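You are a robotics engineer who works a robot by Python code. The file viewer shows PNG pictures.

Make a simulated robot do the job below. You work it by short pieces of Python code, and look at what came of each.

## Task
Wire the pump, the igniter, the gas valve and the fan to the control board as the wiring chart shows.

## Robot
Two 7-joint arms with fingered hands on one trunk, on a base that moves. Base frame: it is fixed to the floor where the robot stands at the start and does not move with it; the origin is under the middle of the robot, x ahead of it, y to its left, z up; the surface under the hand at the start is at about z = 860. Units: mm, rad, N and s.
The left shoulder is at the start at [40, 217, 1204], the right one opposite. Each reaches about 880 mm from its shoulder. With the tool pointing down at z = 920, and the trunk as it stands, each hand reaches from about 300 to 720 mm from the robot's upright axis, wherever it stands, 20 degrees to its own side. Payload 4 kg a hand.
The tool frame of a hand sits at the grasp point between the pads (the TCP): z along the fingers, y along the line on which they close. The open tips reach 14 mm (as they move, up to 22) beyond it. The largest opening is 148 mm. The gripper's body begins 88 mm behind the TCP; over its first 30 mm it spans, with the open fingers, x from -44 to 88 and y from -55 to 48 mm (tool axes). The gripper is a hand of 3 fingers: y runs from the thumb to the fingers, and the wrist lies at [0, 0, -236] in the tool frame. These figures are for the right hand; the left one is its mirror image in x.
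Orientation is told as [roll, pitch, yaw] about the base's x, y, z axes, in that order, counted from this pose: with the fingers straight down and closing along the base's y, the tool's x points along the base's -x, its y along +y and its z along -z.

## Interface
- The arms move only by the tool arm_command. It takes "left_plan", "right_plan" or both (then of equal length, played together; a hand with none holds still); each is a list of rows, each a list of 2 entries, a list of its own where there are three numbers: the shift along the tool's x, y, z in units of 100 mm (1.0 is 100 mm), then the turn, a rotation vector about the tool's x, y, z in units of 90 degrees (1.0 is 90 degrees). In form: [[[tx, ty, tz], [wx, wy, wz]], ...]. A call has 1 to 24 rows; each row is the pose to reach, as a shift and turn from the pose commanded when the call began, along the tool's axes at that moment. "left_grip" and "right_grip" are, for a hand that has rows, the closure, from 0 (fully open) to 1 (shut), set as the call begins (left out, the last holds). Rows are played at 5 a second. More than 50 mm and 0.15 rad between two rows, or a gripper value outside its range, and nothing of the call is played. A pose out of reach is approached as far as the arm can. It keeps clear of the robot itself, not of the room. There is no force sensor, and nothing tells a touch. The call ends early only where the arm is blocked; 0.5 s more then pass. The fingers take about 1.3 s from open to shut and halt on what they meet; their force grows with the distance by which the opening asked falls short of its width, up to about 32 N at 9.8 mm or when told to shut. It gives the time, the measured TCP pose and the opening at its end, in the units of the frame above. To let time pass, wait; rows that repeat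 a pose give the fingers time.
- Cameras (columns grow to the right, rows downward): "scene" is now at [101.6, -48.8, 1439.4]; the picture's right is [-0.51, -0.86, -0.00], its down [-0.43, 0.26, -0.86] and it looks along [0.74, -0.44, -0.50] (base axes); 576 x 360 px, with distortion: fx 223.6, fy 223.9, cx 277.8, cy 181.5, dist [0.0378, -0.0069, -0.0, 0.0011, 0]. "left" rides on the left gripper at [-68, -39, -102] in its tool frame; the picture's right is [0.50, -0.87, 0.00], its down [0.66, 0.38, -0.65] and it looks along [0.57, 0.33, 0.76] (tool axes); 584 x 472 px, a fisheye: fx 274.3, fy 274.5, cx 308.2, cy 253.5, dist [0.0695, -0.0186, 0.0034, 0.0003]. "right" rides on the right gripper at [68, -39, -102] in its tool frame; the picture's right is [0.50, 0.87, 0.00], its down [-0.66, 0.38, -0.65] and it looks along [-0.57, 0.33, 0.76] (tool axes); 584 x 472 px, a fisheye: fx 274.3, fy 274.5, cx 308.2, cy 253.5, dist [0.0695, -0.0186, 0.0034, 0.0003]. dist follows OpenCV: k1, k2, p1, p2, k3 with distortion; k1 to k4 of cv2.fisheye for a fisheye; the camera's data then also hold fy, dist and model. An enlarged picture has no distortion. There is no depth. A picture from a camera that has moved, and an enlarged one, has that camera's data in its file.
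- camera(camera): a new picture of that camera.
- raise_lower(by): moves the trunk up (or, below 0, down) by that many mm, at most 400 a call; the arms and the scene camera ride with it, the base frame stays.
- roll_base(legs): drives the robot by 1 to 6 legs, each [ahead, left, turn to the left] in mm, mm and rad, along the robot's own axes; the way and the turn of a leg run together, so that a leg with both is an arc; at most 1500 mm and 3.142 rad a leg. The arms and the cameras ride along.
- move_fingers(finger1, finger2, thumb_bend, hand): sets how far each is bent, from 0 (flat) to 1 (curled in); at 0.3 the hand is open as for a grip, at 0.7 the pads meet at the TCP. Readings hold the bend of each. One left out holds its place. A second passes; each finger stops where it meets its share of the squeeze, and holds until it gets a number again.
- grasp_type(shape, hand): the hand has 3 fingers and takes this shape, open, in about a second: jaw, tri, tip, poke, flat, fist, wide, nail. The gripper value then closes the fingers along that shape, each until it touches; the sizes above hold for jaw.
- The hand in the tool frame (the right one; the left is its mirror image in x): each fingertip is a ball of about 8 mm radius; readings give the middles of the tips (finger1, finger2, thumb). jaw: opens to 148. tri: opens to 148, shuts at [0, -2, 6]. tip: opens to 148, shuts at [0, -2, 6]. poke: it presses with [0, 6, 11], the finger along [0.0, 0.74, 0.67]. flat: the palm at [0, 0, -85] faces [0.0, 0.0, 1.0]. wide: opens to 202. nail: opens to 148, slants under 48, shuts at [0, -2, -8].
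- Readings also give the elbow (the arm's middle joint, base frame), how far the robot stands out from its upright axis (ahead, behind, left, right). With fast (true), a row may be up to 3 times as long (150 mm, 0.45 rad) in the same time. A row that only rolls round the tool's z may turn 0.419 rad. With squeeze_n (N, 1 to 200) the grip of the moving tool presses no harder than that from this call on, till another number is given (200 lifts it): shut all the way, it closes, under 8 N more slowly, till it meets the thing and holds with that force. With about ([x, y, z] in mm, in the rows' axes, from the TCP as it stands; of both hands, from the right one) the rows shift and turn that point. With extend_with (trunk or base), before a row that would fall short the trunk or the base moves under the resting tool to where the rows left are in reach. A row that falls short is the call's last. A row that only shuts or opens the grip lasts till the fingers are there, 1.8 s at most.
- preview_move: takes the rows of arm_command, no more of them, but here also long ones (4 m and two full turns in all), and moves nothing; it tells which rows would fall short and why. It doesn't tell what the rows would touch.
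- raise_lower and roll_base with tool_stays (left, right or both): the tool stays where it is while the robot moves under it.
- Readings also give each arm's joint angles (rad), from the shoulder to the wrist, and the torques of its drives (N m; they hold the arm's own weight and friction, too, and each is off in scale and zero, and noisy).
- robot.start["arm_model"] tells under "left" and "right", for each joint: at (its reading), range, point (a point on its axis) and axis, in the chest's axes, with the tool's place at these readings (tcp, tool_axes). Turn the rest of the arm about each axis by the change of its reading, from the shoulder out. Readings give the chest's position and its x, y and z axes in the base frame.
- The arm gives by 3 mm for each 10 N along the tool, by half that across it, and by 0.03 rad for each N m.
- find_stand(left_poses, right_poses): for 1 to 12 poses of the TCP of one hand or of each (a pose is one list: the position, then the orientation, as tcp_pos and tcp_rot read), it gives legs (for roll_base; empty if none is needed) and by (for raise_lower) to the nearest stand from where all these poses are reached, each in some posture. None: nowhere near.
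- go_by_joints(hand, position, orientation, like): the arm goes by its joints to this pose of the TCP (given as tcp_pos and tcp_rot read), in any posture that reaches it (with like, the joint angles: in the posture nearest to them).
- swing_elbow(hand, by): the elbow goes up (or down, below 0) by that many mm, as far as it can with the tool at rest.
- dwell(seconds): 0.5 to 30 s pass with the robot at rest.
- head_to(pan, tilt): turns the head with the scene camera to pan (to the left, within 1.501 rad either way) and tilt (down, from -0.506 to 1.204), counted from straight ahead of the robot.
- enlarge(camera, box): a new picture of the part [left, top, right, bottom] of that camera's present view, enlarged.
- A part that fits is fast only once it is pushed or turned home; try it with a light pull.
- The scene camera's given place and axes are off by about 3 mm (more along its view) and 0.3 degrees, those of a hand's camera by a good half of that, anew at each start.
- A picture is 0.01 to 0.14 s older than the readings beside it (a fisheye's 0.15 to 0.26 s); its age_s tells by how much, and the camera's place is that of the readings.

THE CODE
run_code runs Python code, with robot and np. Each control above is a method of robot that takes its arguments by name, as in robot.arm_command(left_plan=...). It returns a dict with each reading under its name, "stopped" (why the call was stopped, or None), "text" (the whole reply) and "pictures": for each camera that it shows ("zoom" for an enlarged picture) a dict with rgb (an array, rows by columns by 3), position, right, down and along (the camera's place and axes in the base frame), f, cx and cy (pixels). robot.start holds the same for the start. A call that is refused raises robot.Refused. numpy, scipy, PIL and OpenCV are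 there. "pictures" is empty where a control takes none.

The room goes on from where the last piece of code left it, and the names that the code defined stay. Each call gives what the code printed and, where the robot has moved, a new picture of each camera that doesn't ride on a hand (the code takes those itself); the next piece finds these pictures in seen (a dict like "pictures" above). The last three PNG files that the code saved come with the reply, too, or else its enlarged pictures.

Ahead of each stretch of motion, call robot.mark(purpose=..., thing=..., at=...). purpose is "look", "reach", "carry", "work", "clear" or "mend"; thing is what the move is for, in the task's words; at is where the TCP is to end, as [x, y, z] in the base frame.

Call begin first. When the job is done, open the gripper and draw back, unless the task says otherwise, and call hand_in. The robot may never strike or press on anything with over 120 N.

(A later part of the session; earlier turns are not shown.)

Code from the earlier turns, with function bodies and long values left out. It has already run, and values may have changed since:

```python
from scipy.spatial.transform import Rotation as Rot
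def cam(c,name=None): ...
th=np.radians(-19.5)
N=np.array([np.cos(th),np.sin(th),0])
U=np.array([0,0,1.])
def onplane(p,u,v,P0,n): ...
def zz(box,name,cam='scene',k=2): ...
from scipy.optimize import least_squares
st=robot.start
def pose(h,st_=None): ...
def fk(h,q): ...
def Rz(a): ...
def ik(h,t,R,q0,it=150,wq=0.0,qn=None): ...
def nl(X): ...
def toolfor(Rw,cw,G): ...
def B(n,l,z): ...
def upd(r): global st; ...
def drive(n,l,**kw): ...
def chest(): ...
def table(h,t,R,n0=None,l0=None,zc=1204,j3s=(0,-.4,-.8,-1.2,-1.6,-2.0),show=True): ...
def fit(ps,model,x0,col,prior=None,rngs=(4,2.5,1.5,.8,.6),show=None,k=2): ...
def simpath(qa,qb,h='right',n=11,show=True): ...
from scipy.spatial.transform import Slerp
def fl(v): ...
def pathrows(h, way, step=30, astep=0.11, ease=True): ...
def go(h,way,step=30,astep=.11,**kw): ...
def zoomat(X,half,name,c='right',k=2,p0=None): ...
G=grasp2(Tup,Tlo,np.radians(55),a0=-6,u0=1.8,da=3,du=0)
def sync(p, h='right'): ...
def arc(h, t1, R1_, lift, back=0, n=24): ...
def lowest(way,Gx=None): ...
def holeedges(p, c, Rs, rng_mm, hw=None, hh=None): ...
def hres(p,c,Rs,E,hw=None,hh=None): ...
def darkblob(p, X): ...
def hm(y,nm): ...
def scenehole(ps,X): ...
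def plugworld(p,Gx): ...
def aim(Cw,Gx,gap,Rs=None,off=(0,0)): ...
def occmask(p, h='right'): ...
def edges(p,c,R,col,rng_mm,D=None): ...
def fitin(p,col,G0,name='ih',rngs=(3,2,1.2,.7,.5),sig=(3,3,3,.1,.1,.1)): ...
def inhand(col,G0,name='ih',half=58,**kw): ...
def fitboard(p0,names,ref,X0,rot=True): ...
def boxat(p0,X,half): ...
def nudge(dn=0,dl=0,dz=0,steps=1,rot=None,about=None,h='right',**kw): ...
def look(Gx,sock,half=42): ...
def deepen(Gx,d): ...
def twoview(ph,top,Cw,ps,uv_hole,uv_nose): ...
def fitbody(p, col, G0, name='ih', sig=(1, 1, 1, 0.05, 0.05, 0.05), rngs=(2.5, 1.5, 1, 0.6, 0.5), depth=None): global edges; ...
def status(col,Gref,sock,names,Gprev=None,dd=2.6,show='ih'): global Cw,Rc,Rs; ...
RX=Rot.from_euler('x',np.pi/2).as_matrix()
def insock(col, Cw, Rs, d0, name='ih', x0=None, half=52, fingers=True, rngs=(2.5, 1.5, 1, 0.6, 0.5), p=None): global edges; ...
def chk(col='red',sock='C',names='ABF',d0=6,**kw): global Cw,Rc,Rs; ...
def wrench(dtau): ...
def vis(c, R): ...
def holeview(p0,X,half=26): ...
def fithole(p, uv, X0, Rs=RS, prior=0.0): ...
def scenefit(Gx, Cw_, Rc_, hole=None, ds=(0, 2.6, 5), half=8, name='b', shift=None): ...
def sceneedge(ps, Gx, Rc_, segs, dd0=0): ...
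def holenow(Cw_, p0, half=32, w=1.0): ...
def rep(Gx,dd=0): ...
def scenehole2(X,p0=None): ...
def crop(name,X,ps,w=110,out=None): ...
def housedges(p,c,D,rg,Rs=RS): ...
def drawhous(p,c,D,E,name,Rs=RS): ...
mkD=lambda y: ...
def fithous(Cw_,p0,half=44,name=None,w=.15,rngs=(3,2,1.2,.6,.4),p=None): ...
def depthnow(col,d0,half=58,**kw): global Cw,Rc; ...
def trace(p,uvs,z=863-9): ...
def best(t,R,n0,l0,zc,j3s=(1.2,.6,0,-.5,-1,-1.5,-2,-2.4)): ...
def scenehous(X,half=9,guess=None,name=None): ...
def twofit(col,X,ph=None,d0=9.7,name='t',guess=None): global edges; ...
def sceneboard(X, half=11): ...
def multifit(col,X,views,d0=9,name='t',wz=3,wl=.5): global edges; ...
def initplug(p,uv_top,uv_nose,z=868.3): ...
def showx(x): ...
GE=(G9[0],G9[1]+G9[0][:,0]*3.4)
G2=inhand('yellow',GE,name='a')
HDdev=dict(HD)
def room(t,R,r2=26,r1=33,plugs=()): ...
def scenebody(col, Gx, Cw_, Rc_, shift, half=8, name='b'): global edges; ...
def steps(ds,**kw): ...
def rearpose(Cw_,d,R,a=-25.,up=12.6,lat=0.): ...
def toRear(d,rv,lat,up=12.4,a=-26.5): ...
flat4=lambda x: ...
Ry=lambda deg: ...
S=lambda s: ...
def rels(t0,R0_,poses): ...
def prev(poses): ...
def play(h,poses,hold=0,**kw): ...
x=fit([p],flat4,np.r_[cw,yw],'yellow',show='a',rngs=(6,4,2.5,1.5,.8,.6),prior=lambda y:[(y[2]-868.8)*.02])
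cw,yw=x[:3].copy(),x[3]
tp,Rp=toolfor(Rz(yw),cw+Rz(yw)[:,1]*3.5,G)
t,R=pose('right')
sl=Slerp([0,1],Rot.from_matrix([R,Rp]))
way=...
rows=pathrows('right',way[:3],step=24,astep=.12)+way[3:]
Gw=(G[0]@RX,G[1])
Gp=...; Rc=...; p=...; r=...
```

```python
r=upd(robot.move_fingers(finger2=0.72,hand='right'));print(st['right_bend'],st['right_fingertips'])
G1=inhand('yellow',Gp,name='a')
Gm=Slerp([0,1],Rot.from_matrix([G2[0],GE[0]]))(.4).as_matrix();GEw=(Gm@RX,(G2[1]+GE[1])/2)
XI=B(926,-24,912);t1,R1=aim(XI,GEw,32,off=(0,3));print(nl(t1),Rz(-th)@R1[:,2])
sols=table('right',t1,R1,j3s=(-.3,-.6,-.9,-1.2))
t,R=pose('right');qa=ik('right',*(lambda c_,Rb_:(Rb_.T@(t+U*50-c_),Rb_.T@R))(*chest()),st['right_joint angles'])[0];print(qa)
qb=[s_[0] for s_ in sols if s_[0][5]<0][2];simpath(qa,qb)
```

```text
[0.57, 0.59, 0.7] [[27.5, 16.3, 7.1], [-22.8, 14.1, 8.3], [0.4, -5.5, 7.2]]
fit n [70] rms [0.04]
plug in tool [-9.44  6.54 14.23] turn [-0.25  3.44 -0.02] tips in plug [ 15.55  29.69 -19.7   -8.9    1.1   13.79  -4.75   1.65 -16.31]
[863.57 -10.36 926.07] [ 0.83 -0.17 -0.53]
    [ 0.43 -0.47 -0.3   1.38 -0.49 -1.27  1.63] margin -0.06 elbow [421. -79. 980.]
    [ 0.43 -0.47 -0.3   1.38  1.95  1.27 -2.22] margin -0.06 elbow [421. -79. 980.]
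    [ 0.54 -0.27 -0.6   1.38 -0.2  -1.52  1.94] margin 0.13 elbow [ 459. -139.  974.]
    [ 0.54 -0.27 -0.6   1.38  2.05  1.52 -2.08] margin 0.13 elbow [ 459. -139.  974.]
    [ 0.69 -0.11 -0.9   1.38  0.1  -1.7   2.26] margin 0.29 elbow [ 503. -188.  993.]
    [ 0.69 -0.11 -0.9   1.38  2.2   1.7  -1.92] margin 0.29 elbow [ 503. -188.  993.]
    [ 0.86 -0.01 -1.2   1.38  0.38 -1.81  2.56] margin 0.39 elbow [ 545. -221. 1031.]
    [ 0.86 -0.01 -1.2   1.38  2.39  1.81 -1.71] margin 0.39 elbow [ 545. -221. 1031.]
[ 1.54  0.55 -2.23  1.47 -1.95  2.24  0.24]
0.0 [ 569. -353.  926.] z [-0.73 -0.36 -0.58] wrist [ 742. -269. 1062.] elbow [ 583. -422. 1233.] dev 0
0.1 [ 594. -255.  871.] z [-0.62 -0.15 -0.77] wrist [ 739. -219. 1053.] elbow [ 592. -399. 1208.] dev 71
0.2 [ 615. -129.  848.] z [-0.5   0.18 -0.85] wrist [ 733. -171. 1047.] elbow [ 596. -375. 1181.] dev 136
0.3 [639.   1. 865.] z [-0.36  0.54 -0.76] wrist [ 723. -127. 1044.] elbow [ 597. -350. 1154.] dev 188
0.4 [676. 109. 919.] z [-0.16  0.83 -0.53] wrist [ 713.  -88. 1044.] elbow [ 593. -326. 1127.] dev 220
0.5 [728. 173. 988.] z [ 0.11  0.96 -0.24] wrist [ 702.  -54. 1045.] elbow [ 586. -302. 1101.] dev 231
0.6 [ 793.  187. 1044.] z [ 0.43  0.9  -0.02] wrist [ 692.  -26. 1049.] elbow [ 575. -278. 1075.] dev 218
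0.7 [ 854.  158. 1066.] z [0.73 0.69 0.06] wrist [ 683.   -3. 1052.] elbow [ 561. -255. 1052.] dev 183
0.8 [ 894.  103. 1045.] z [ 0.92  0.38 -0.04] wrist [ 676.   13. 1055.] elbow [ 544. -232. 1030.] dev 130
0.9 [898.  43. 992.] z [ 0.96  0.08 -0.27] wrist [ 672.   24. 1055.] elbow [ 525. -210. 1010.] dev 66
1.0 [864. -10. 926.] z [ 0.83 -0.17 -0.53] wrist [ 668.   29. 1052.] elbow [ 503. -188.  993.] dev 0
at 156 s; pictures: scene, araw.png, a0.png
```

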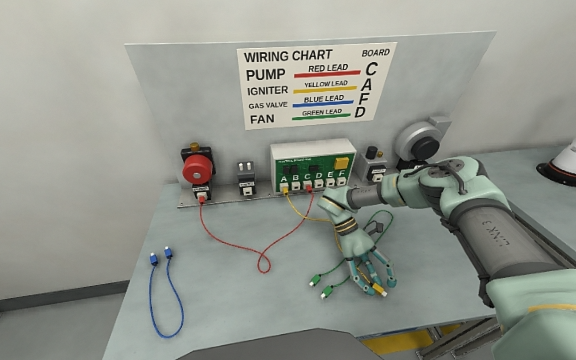

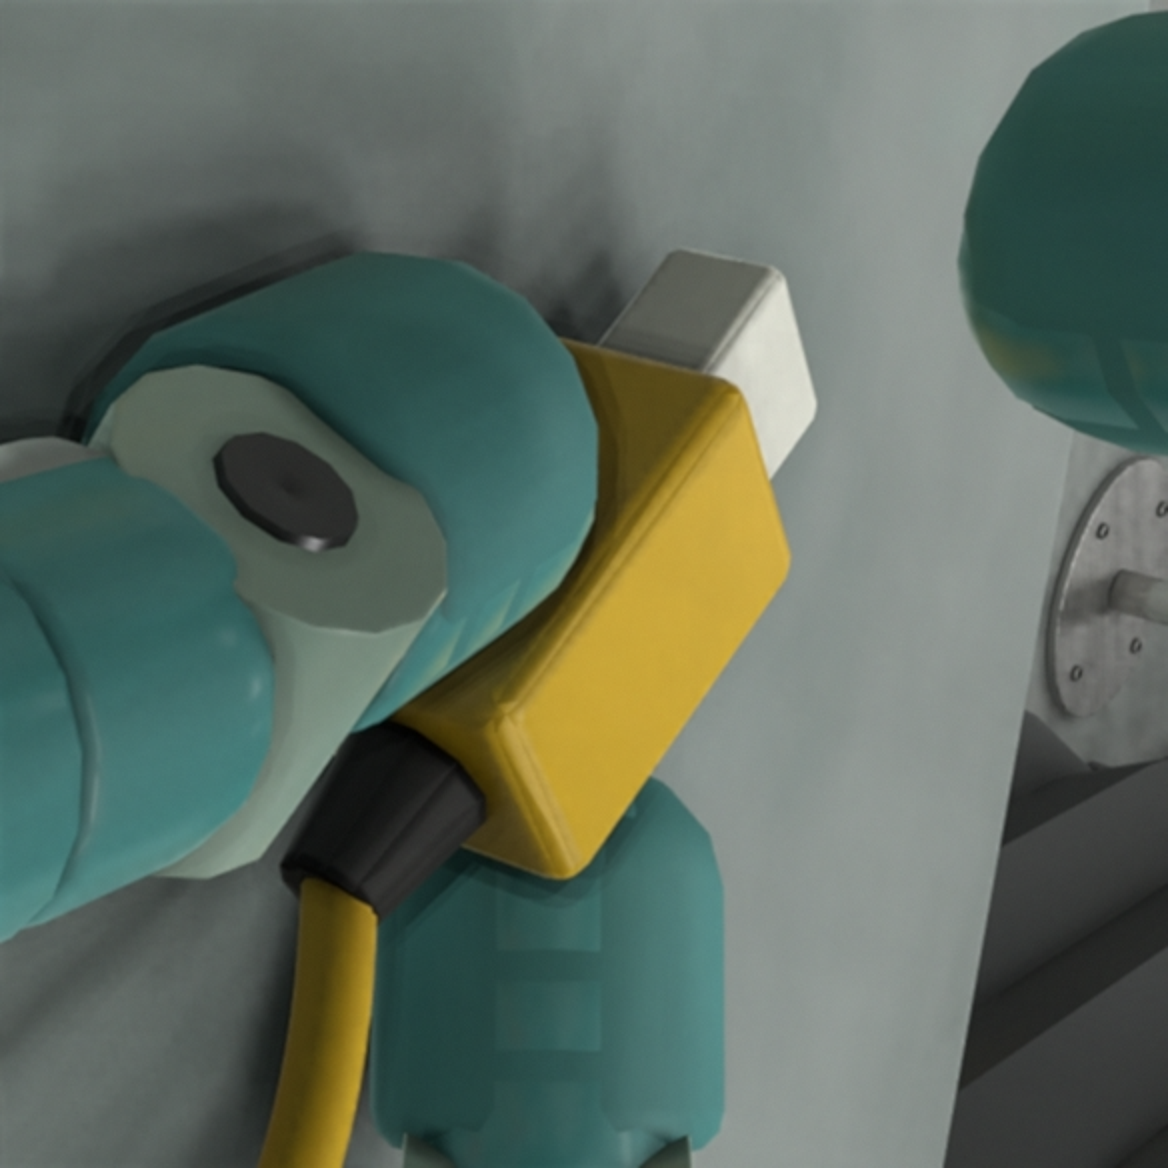

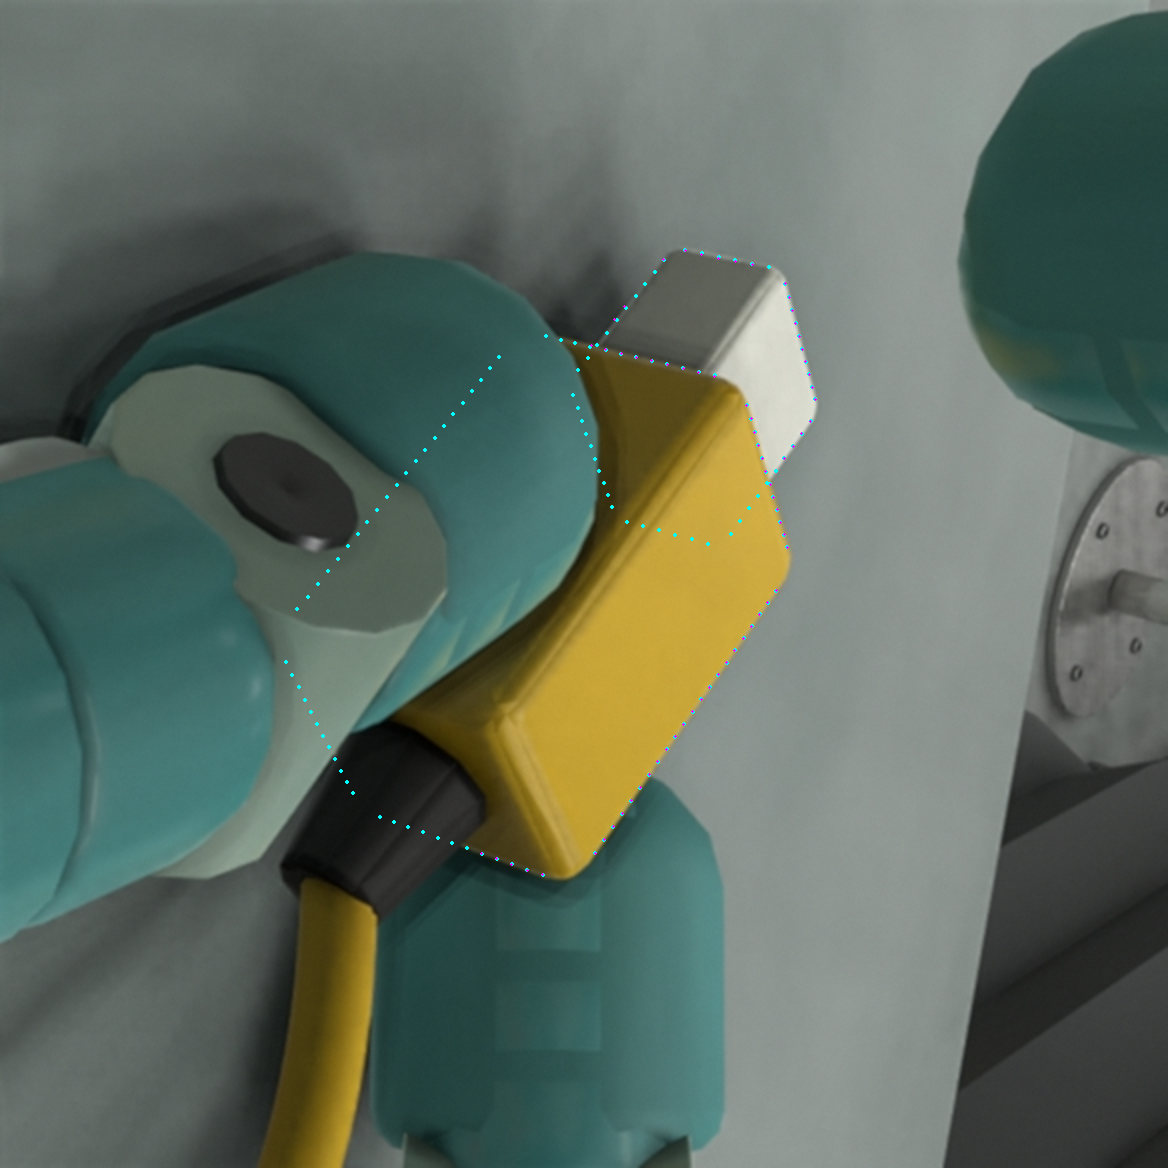

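```python
tb,Rb=toolfor(Rz(th+np.radians(24)),B(727,262,868.5),G)
for n0,l0 in((215,130),(215,180),(184,180),(184,230)):
    print(n0,l0)
    for nm,(t_,R_) in(('ign',aim(XI,GEw,0)),('blue',(tb,Rb))):
        print('  ',nm,[(q.round(2).tolist(),round(float(m),2),int(el[2])) for q,m,el in table('right',t_,R_,n0=n0,l0=l0,zc=1259,j3s=(-.5,-.9),show=False) if q[5]<0])
```

```text
215 130
   ign [([0.55, 0.08, -0.5, 1.53, 0.1, -1.43, 1.79], 0.48, 964), ([0.73, 0.29, -0.9, 1.53, 0.31, -1.53, 2.19], 0.69, 1008)]
   blue [([0.03, -0.48, -0.5, 1.67, -0.25, -1.13, 1.13], -0.08, 943), ([0.3, -0.17, -0.9, 1.67, -0.02, -1.44, 1.75], 0.23, 926)]
215 180
   ign [([0.55, 0.21, -0.5, 1.58, 0.2, -1.4, 1.78], 0.61, 967), ([0.73, 0.41, -0.9, 1.58, 0.36, -1.46, 2.17], 0.81, 1017)]
   blue [([0.04, -0.35, -0.5, 1.81, -0.09, -1.23, 1.14], 0.05, 923), ([0.31, -0.03, -0.9, 1.81, 0.08, -1.48, 1.77], 0.37, 918)]
184 180
   ign [([0.63, 0.18, -0.5, 1.43, 0.18, -1.31, 1.75], 0.58, 982), ([0.79, 0.37, -0.9, 1.43, 0.34, -1.36, 2.11], 0.77, 1028)]
   blue [([0.14, -0.32, -0.5, 1.72, -0.05, -1.23, 1.2], 0.08, 924), ([0.39, -0.03, -0.9, 1.72, 0.12, -1.44, 1.78], 0.38, 930)]
184 230
   ign [([0.62, 0.3, -0.5, 1.45, 0.26, -1.26, 1.73], 0.7, 989), ([0.79, 0.48, -0.9, 1.45, 0.38, -1.28, 2.08], 0.88, 1037)]
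   blue [([0.15, -0.18, -0.5, 1.83, 0.1, -1.3, 1.24], 0.23, 911), ([0.39, 0.12, -0.9, 1.83, 0.21, -1.45, 1.81], 0.52, 930)]
at 156 s; pictures: none, as the robot has not moved
```

```python
def Ryp(yaw,pitch,roll=0): return Rz(th+np.radians(yaw))@Rot.from_euler('y',-np.radians(pitch)).as_matrix()@Rot.from_euler('x',np.radians(roll)).as_matrix()@G[0].T
def crossing(X,j3,y0=50,p0=20):
    # heading and pitch at which the wrist is straight, at this place
    c_,Rb_=chest()
    def f(z):
        q=np.r_[z[0],z[1],j3,z[2],z[3],0,z[4]];t_,R_,_,_=fk('right',q);return np.r_[(Rb_@t_+c_-X)/300,Rot.from_matrix(Rb_@R_@Ryp(z[5],z[6]).T).as_rotvec(),(z[3]+.2)*.01]
    z=least_squares(f,[.8,.9,1.7,-.2,1.7,y0,p0]).x;return z
for X in(B(720,-300,1000),B(750,-280,990)):
    for j3 in(-.9,-1.2,-1.5):print(nl(X),j3,crossing(X,j3))
```

```text
[ 720. -300. 1000.] -0.9 [ 0.42  1.29  2.03 -0.2   2.04 46.81 19.  ]
[ 720. -300. 1000.] -1.2 [ 0.7   1.33  2.03 -0.2   2.09 48.45 15.76]
[ 720. -300. 1000.] -1.5 [ 0.99  1.35  2.03 -0.2   2.13 49.68 13.1 ]
[ 750. -280.  990.] -0.9 [ 0.45  1.16  1.94 -0.2   2.   46.14 22.23]
[ 750. -280.  990.] -1.2 [ 0.72  1.22  1.94 -0.2   2.07 48.53 17.83]
[ 750. -280.  990.] -1.5 [ 1.    1.24  1.94 -0.2   2.13 50.27 14.11]
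at 156 s; pictures: none, as the robot has not moved
```

```python
t,R=pose('right');y0=np.degrees(yw-th)%360;Rend=aim(XI,GEw,0)[1]
way=[(t+U*12,R),(t+B(3,3,42),Ryp(y0-5,0)),(B(585,-338,955),Ryp(185,0)),(B(615,-325,985),Ryp(145,3)),(B(660,-315,1005),Ryp(100,10)),(B(725,-298,1003),Ryp(48,17)),(B(765,-275,1000),Ryp(22,11)),(B(795,-256,995),Rend)]
for w in way[2:]:
    print(nl(w[0]),[(q.round(2).tolist(),round(float(m),2)) for q,m,el in table('right',*w,j3s=(-1.3 if w[0][2]>990 else -1.8,),show=False)],'wrist',nl(w[0]-w[1][:,2]*236).round())
rows=pathrows('right',way,step=34,astep=.145);print(len(rows));lowest(rows[3:]);prev(rows[:24]);prev(rows[::2]+rows[-1:])
```

```text
[ 585. -338.  955.] [([1.37, 0.71, -1.8, 1.29, -3.14, -2.59, -0.75], -0.27), ([1.37, 0.71, -1.8, 1.29, -2.11, 2.59, 0.28], 0.27)] wrist [ 778. -347. 1090.]
[ 615. -325.  985.] [([1.4, 0.89, -1.8, 1.22, -3.06, -2.18, -0.71], -0.2), ([1.4, 0.89, -1.8, 1.22, -1.45, 2.18, 0.91], 0.68)] wrist [ 763. -460. 1110.]
[ 660. -315. 1005.] [([1.02, 1.18, -1.3, 1.48, 3.0, -1.48, -0.58], -0.14), ([1.02, 1.18, -1.3, 1.48, -0.99, 1.48, 1.71], 1.04)] wrist [ 671. -528. 1105.]
[ 725. -298. 1003.] [([0.79, 1.33, -1.3, 2.02, -1.51, -0.05, -2.84], 0.16), ([0.79, 1.33, -1.3, 2.02, 1.6, 0.05, 0.28], 0.49)] wrist [ 557. -446. 1076.]
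[ 765. -275. 1000.] [([0.85, 1.1, -1.3, 2.22, 0.25, -1.01, 2.32], 0.29), ([0.85, 1.1, -1.3, 2.22, 2.85, 1.01, -1.36], 0.01)] wrist [ 557. -331. 1096.]
[ 795. -256.  995.] [([0.98, 0.75, -1.3, 2.14, 0.74, -1.92, 2.73], 0.27), ([0.98, 0.75, -1.3, 2.14, 2.65, 1.92, -1.65], 0.22)] wrist [ 599. -217. 1121.]
29
lowest (np.float64(70.06953557716633), 'f2tip') foremost (np.float64(826.7701969728486), 'f1tip')
every row is in reach
every row is in reach
at 156 s; pictures: scene
```

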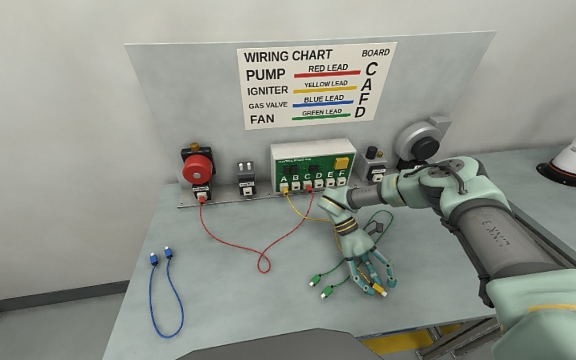

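```python
way2=way[:6]+[(B(760,-278,1000),Ryp(27,12))];rows=pathrows('right',way2,step=36,astep=.149);print(len(rows))
if len(rows)<=25 and prev(rows[:24]):
    robot.mark(purpose='carry',thing='second plug of the yellow lead, to the igniter',at=fl(t1))
    r=play('right',rows[:24]);print(r['stopped'])
    G2=inhand('yellow',GEw,name='a')
    zz([240,165,400,300],'b')
```

```text
24
every row is in reach
t 161.3 at [ 761.13 -280.31 1001.8 ] err [ 1.13 -2.31  1.8 ] rot err deg [-0.05  0.23 -0.15] q [ 0.76  1.15 -1.2   2.21  0.24 -0.83  2.18] elbow z 1140.3
None
fit n [69] rms [0.05]
plug in tool [-8.79  4.61 16.62] turn [4.14 2.8  5.16] tips in plug [ 16.53  28.75 -21.07 -10.54   2.2   11.62  -6.43   0.82 -16.58]
at 161 s; pictures: scene, araw.png, a0.png, b.png
```

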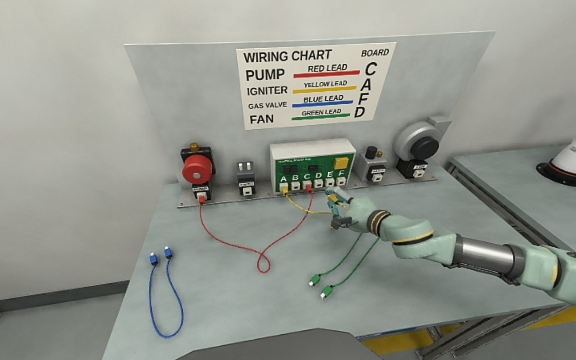

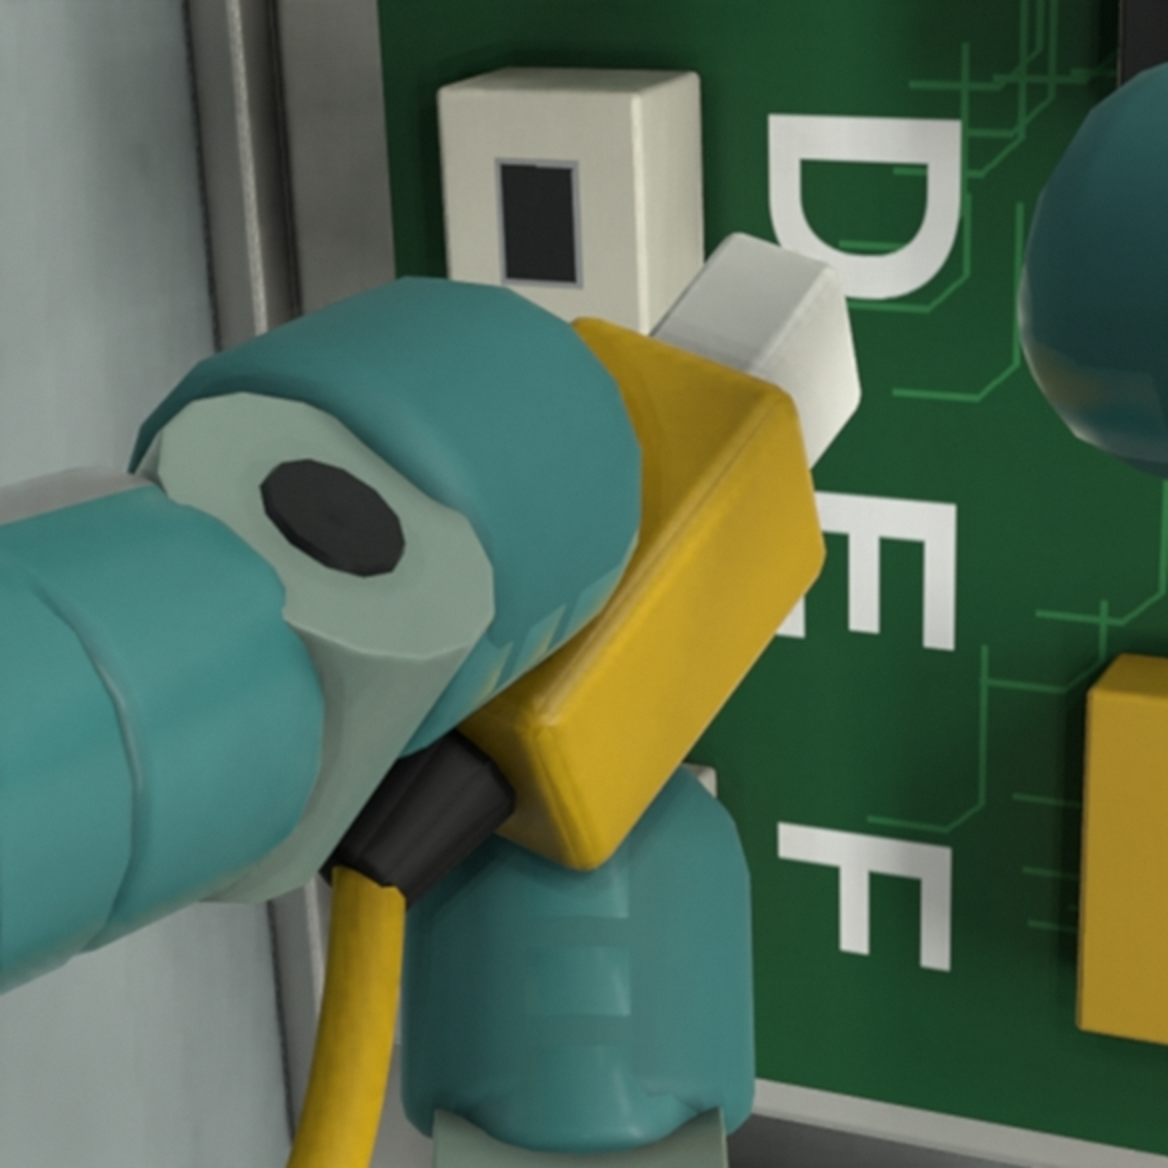

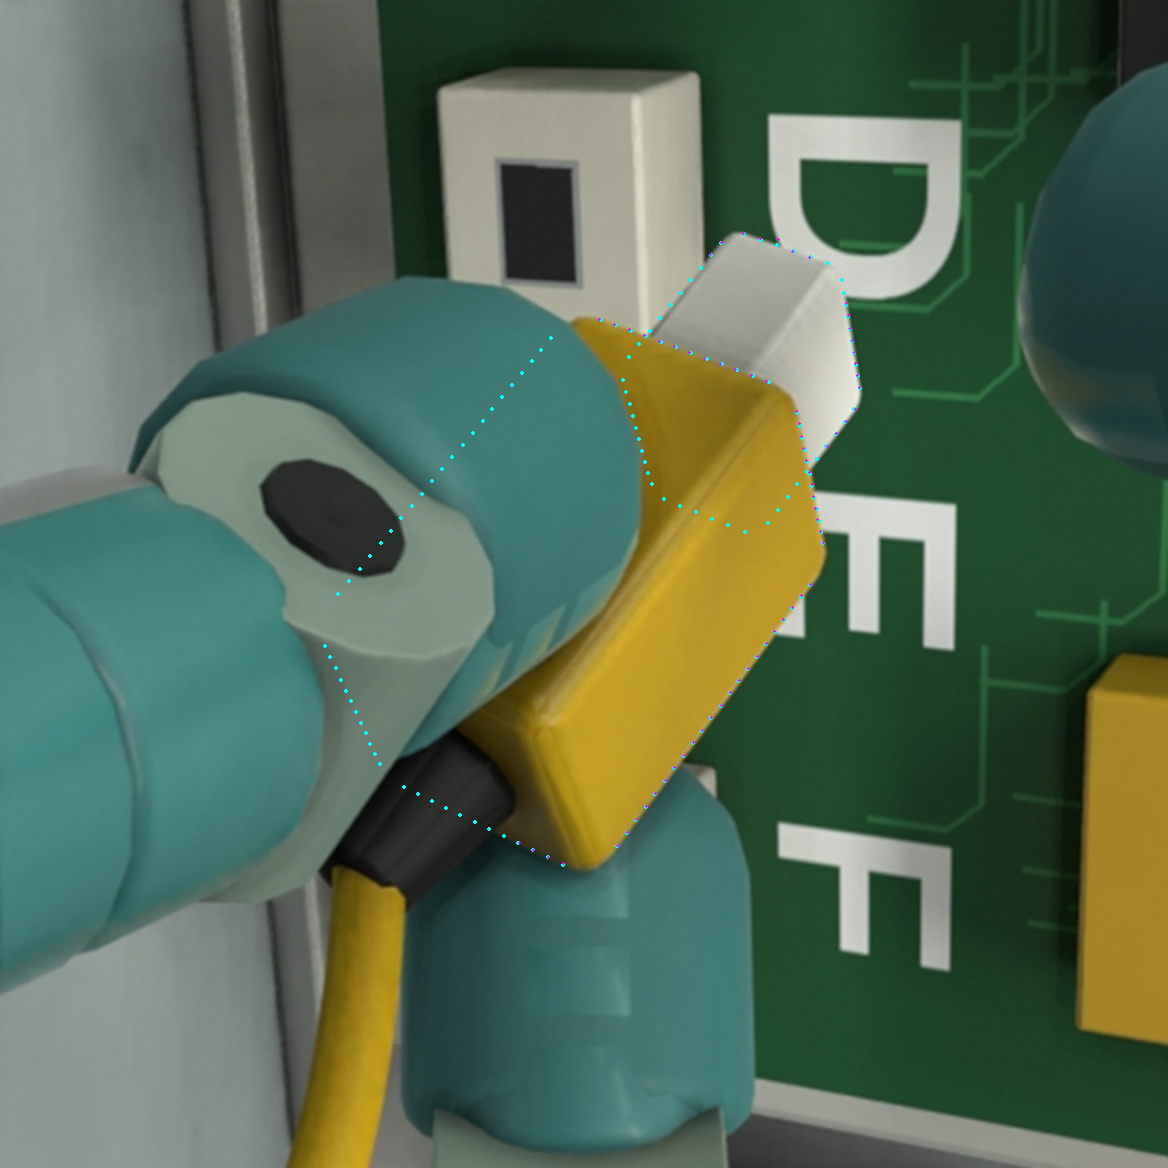

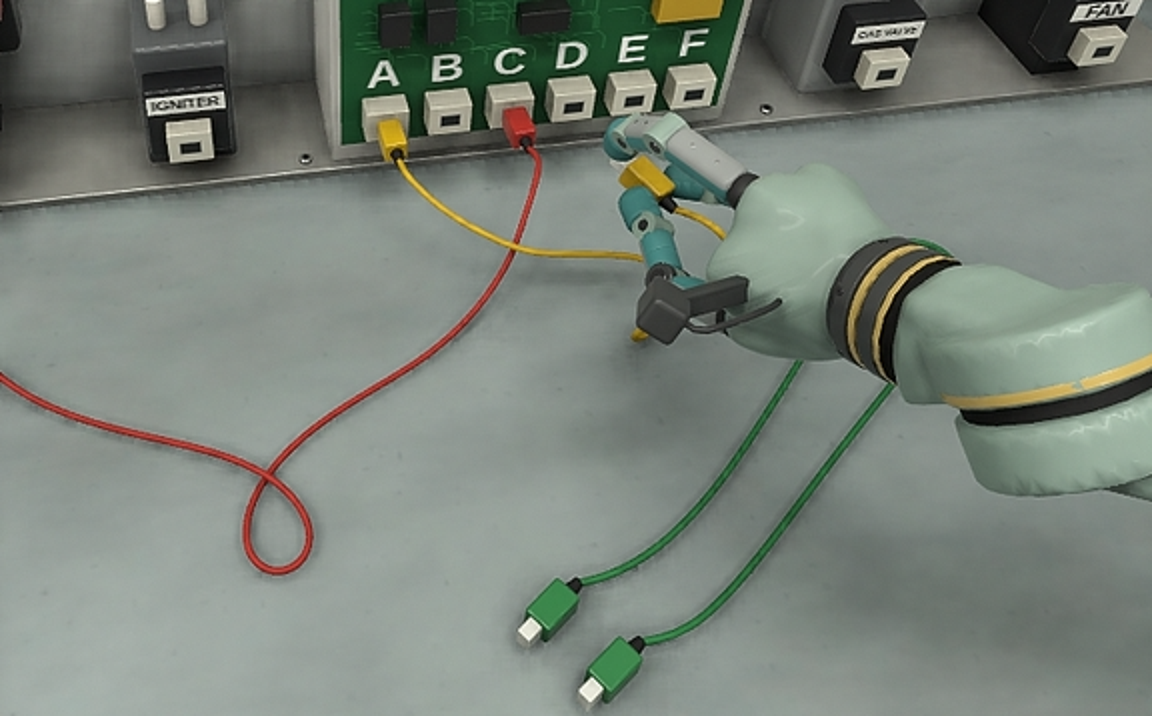

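```python
r=drive(184,210);print(r['stopped'],nl(pose('right')[0]))
G3=inhand('yellow',G2,name='a');Rc=cam('right','r')
t,R=pose('right');t1,R1=aim(XI,G3,20);print(nl(t1),Rz(-th)@R1[:,2]);table('right',t1,R1,j3s=(-.6,-1.0))
Cw=XI.copy();room(*aim(XI,G3,-8),r1=33);room(*aim(XI,G3,-8),r1=24)
zz([280,160,440,260],'b')
```

```text
base [183.58 203.56   0.  ] -19.079494577856416
None [ 724.82  -42.38 1000.3 ]
fit n [77] rms [0.03]
plug in tool [-8.7   4.62 16.51] turn [-0.31  0.01  0.75] tips in plug [ 16.94  28.54 -20.83 -10.48   2.17  11.71  -6.38   0.89 -16.5 ]
[874.09 -10.7  922.37] [ 0.76 -0.24 -0.6 ]
    [ 0.66  0.26 -0.6   1.51  0.33 -1.56  1.88] margin 0.66 elbow [463. -92. 993.]
    [ 0.66  0.26 -0.6   1.51  2.55  1.57 -2.19] margin 0.31 elbow [463. -92. 993.]
    [ 0.85  0.43 -1.    1.51  0.52 -1.58  2.21] margin 0.79 elbow [ 492. -144. 1046.]
    [ 0.85  0.43 -1.    1.51  2.73  1.58 -1.87] margin 0.13 elbow [ 492. -144. 1046.]
{'bench': (46.4, 'th'), 'face': (3.9, 'f1'), 'housings': (10.1, 'f1')}
{'bench': (46.4, 'th'), 'face': (9.8, 'f1'), 'housings': (3.9, 'f1')}
at 164 s; pictures: scene, a0.png, r.png, b.png
```

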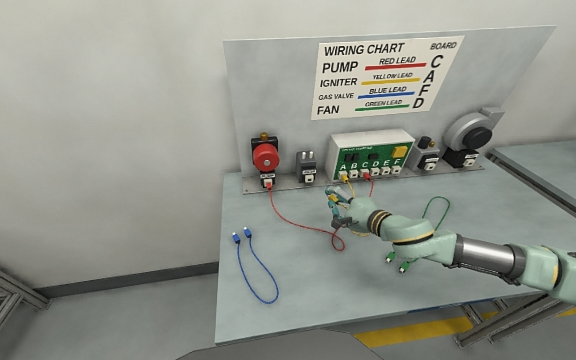

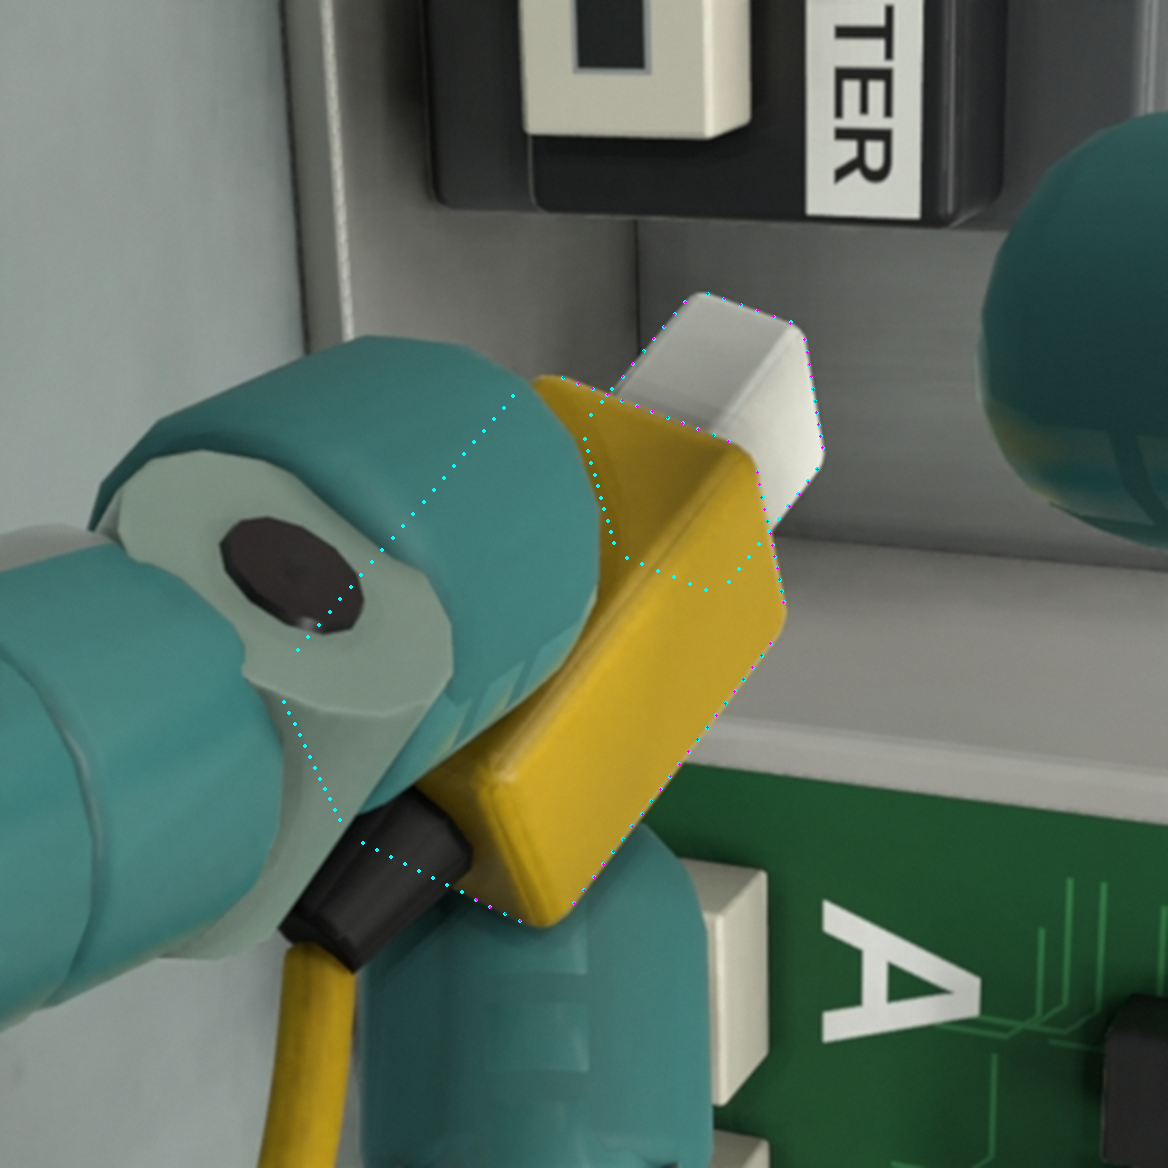

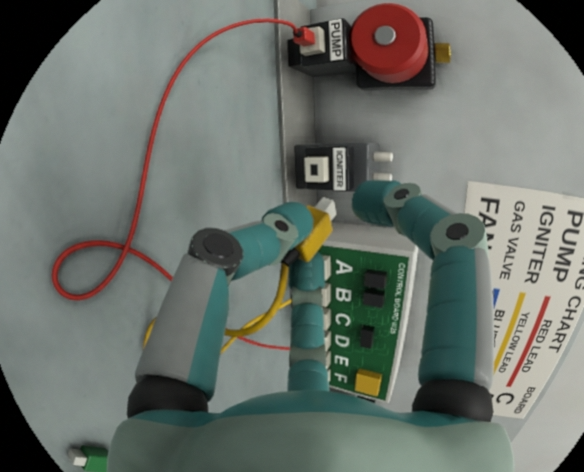

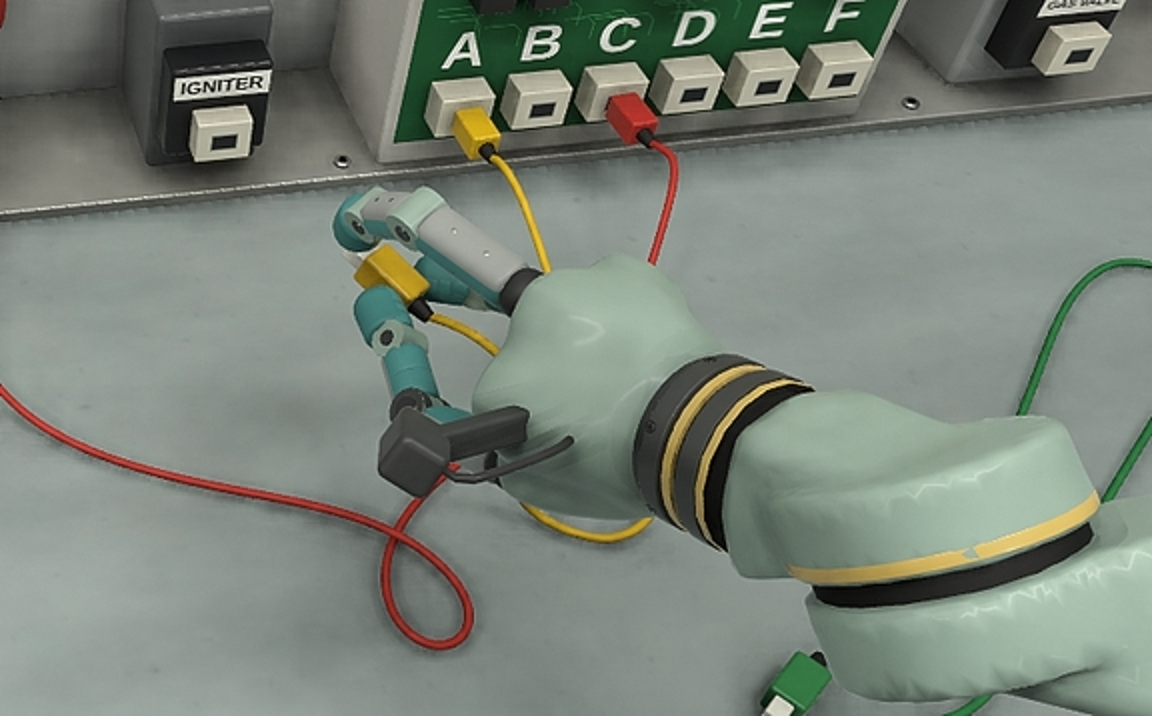

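```python
HD=HDdev;pv,uv=holeview(Rc,XI);c=fithole(pv,uv,XI);print('on n',nl(onplane(pv,*uv,XI,N)));Cw=onplane(pv,*uv,XI,N);sync(Rc)
G3=deepen(G3,1.2);t,R=pose('right');t1,R1=aim(Cw,G3,16);sl=Slerp([0,1],Rot.from_matrix([R,R1]))
way=[(t+(t1-t)*[s_,s_,1-(1-s_)**1.7],sl(min(1,s_*1.2)).as_matrix()) for s_ in np.linspace(0,1,9)[1:]]
rows=pathrows('right',way,step=24,astep=.1)
if prev(rows):
    robot.mark(purpose='carry',thing='second plug of the yellow lead, to the igniter',at=fl(t1))
    r=play('right',rows);print(r['stopped'])
    G4=inhand('yellow',G3,name='a');Rc=cam('right','r');Cw=fithous(Cw,Rc,name='h',w=.02,rngs=(4,3,2,1.2,.6,.4));holenow(Cw,Rc,w=0);rep(G4,1.2)
    pl=cam('left','l');zoomat(Cw-N*10-U*8,10,'b','scene')
```

```text
hole n 44 rms 0.041 [927.16 -31.14 913.39] dist 341.1
on n [926.   -30.95 913.92]
every row is in reach
t 166.3 at [875.71 -16.11 924.8 ] err [-1.74  0.69 -0.04] rot err deg [-0.22  0.11 -0.09] q [ 0.95  0.5  -1.17  1.53  0.6  -1.58  2.34] elbow z 1077.4
None
fit n [65] rms [0.05]
plug in tool [-9.04  4.67 16.9 ] turn [-0.04 -0.61 -1.72] tips in plug [ 15.71  29.38 -21.35 -10.55   2.18  11.46  -6.72   1.04 -16.79]
housing n 89 rms 0.098 [926.22 -30.59 915.45] moved [0.22 0.36 1.53]
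hole {'l': 11, 'r': 11, 't': 11, 'b': 11} rms 0.049 [925.85 -30.16 915.48] moved [-0.37  0.43  0.03]
nose - hole [-16.26  -1.35  -0.65] turn [-0.21  1.59 -0.8 ]
at 166 s; pictures: scene, h.png, l.png, b.png
```

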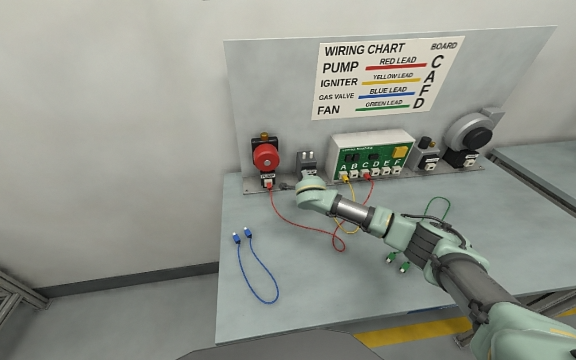

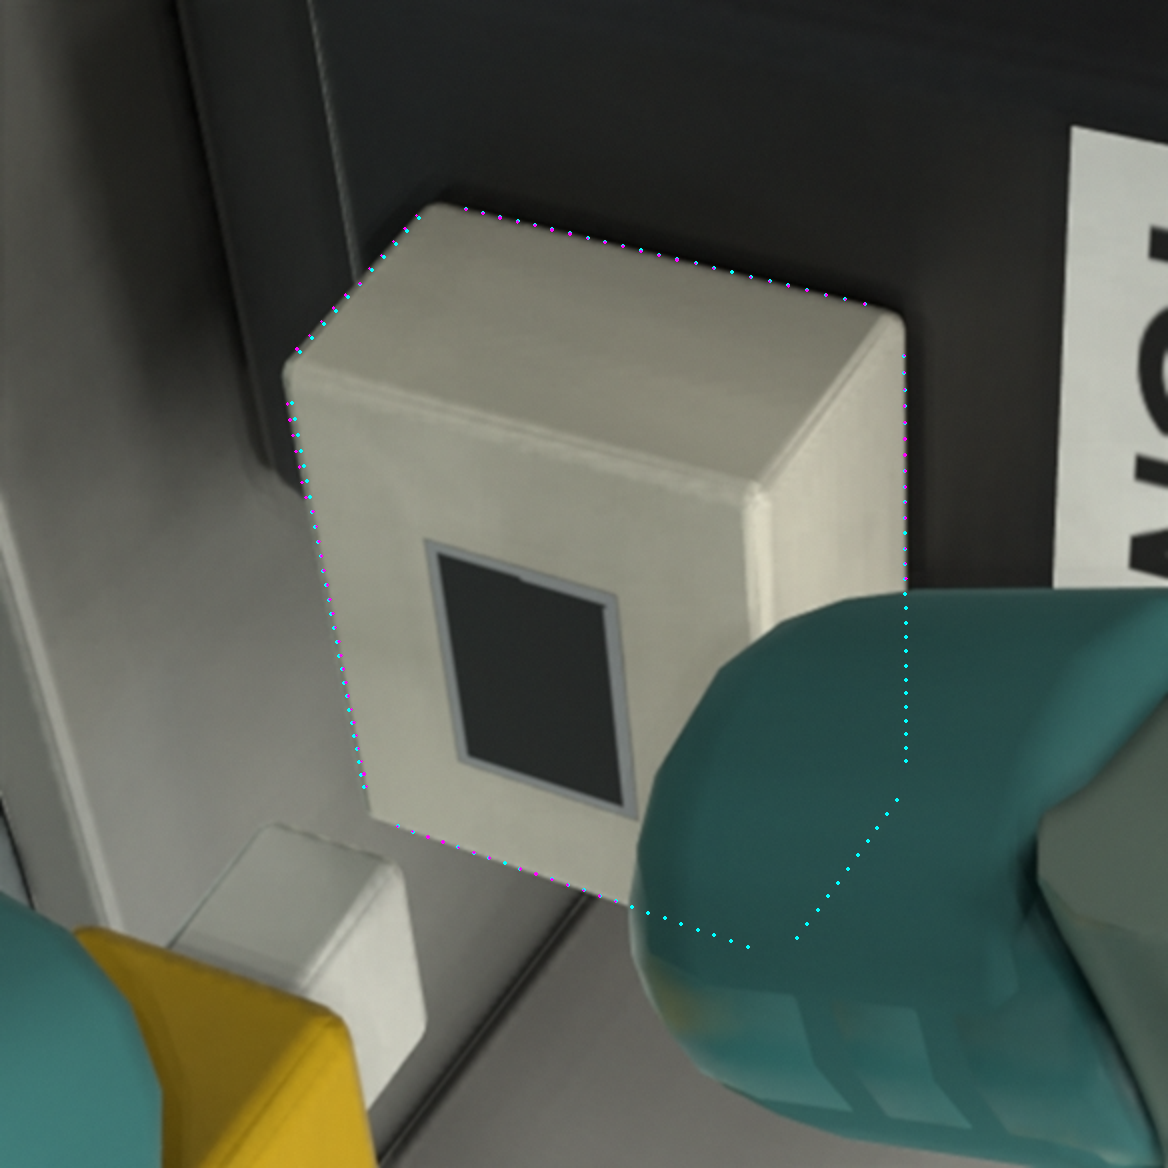

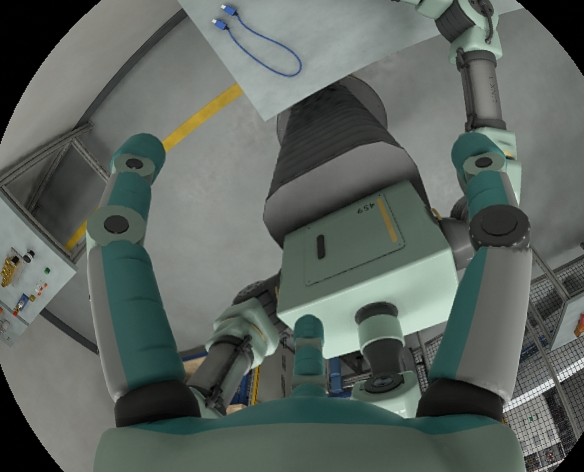

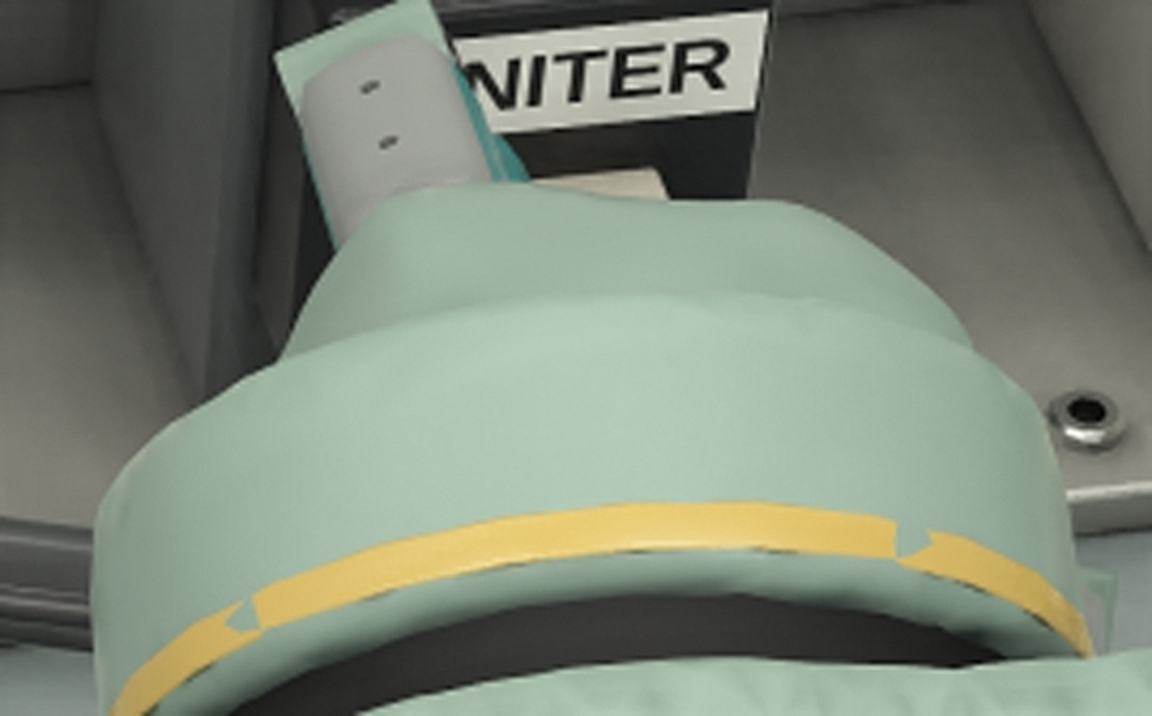

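```python
Cw=Cw+B(-.2,.2,0);G4=deepen(G4,1.0);sync(Rc);t1,R1=aim(Cw,G4,2.5)
robot.mark(purpose='carry',thing='second plug of the yellow lead, into the igniter socket',at=fl(t1))
r=go('right',[(t1,R1)],step=6);print(r['stopped'])
G5=inhand('yellow',G4,name='a');Rc=cam('right','r');Cw=fithous(Cw,Rc,name='h',w=.05);rep(G4);rep(G5,1.1)
```

```text
t 167.5 at [889.01 -15.32 924.3 ] err [-1.45  0.8  -2.02] rot err deg [0.27 0.21 0.15] q [ 0.95  0.48 -1.18  1.48  0.56 -1.5   2.31] elbow z 1077.9
None
fit n [72] rms [0.03]
plug in tool [-9.04  4.58 16.89] turn [ 0.05  0.45 -0.12] tips in plug [ 15.85  29.46 -21.19 -10.61   2.23  11.43  -6.56   1.07 -16.79]
housing n 55 rms 0.075 [927.26 -30.21 914.73] moved [ 1.24  0.18 -0.71]
nose - hole [-4.19  1.06 -0.83] turn [0.07 0.28 0.23]
nose - hole [-4.17  1.22 -0.99] turn [0.12 0.4  0.67]
at 168 s; pictures: scene, a0.png, r.png, h.png
```

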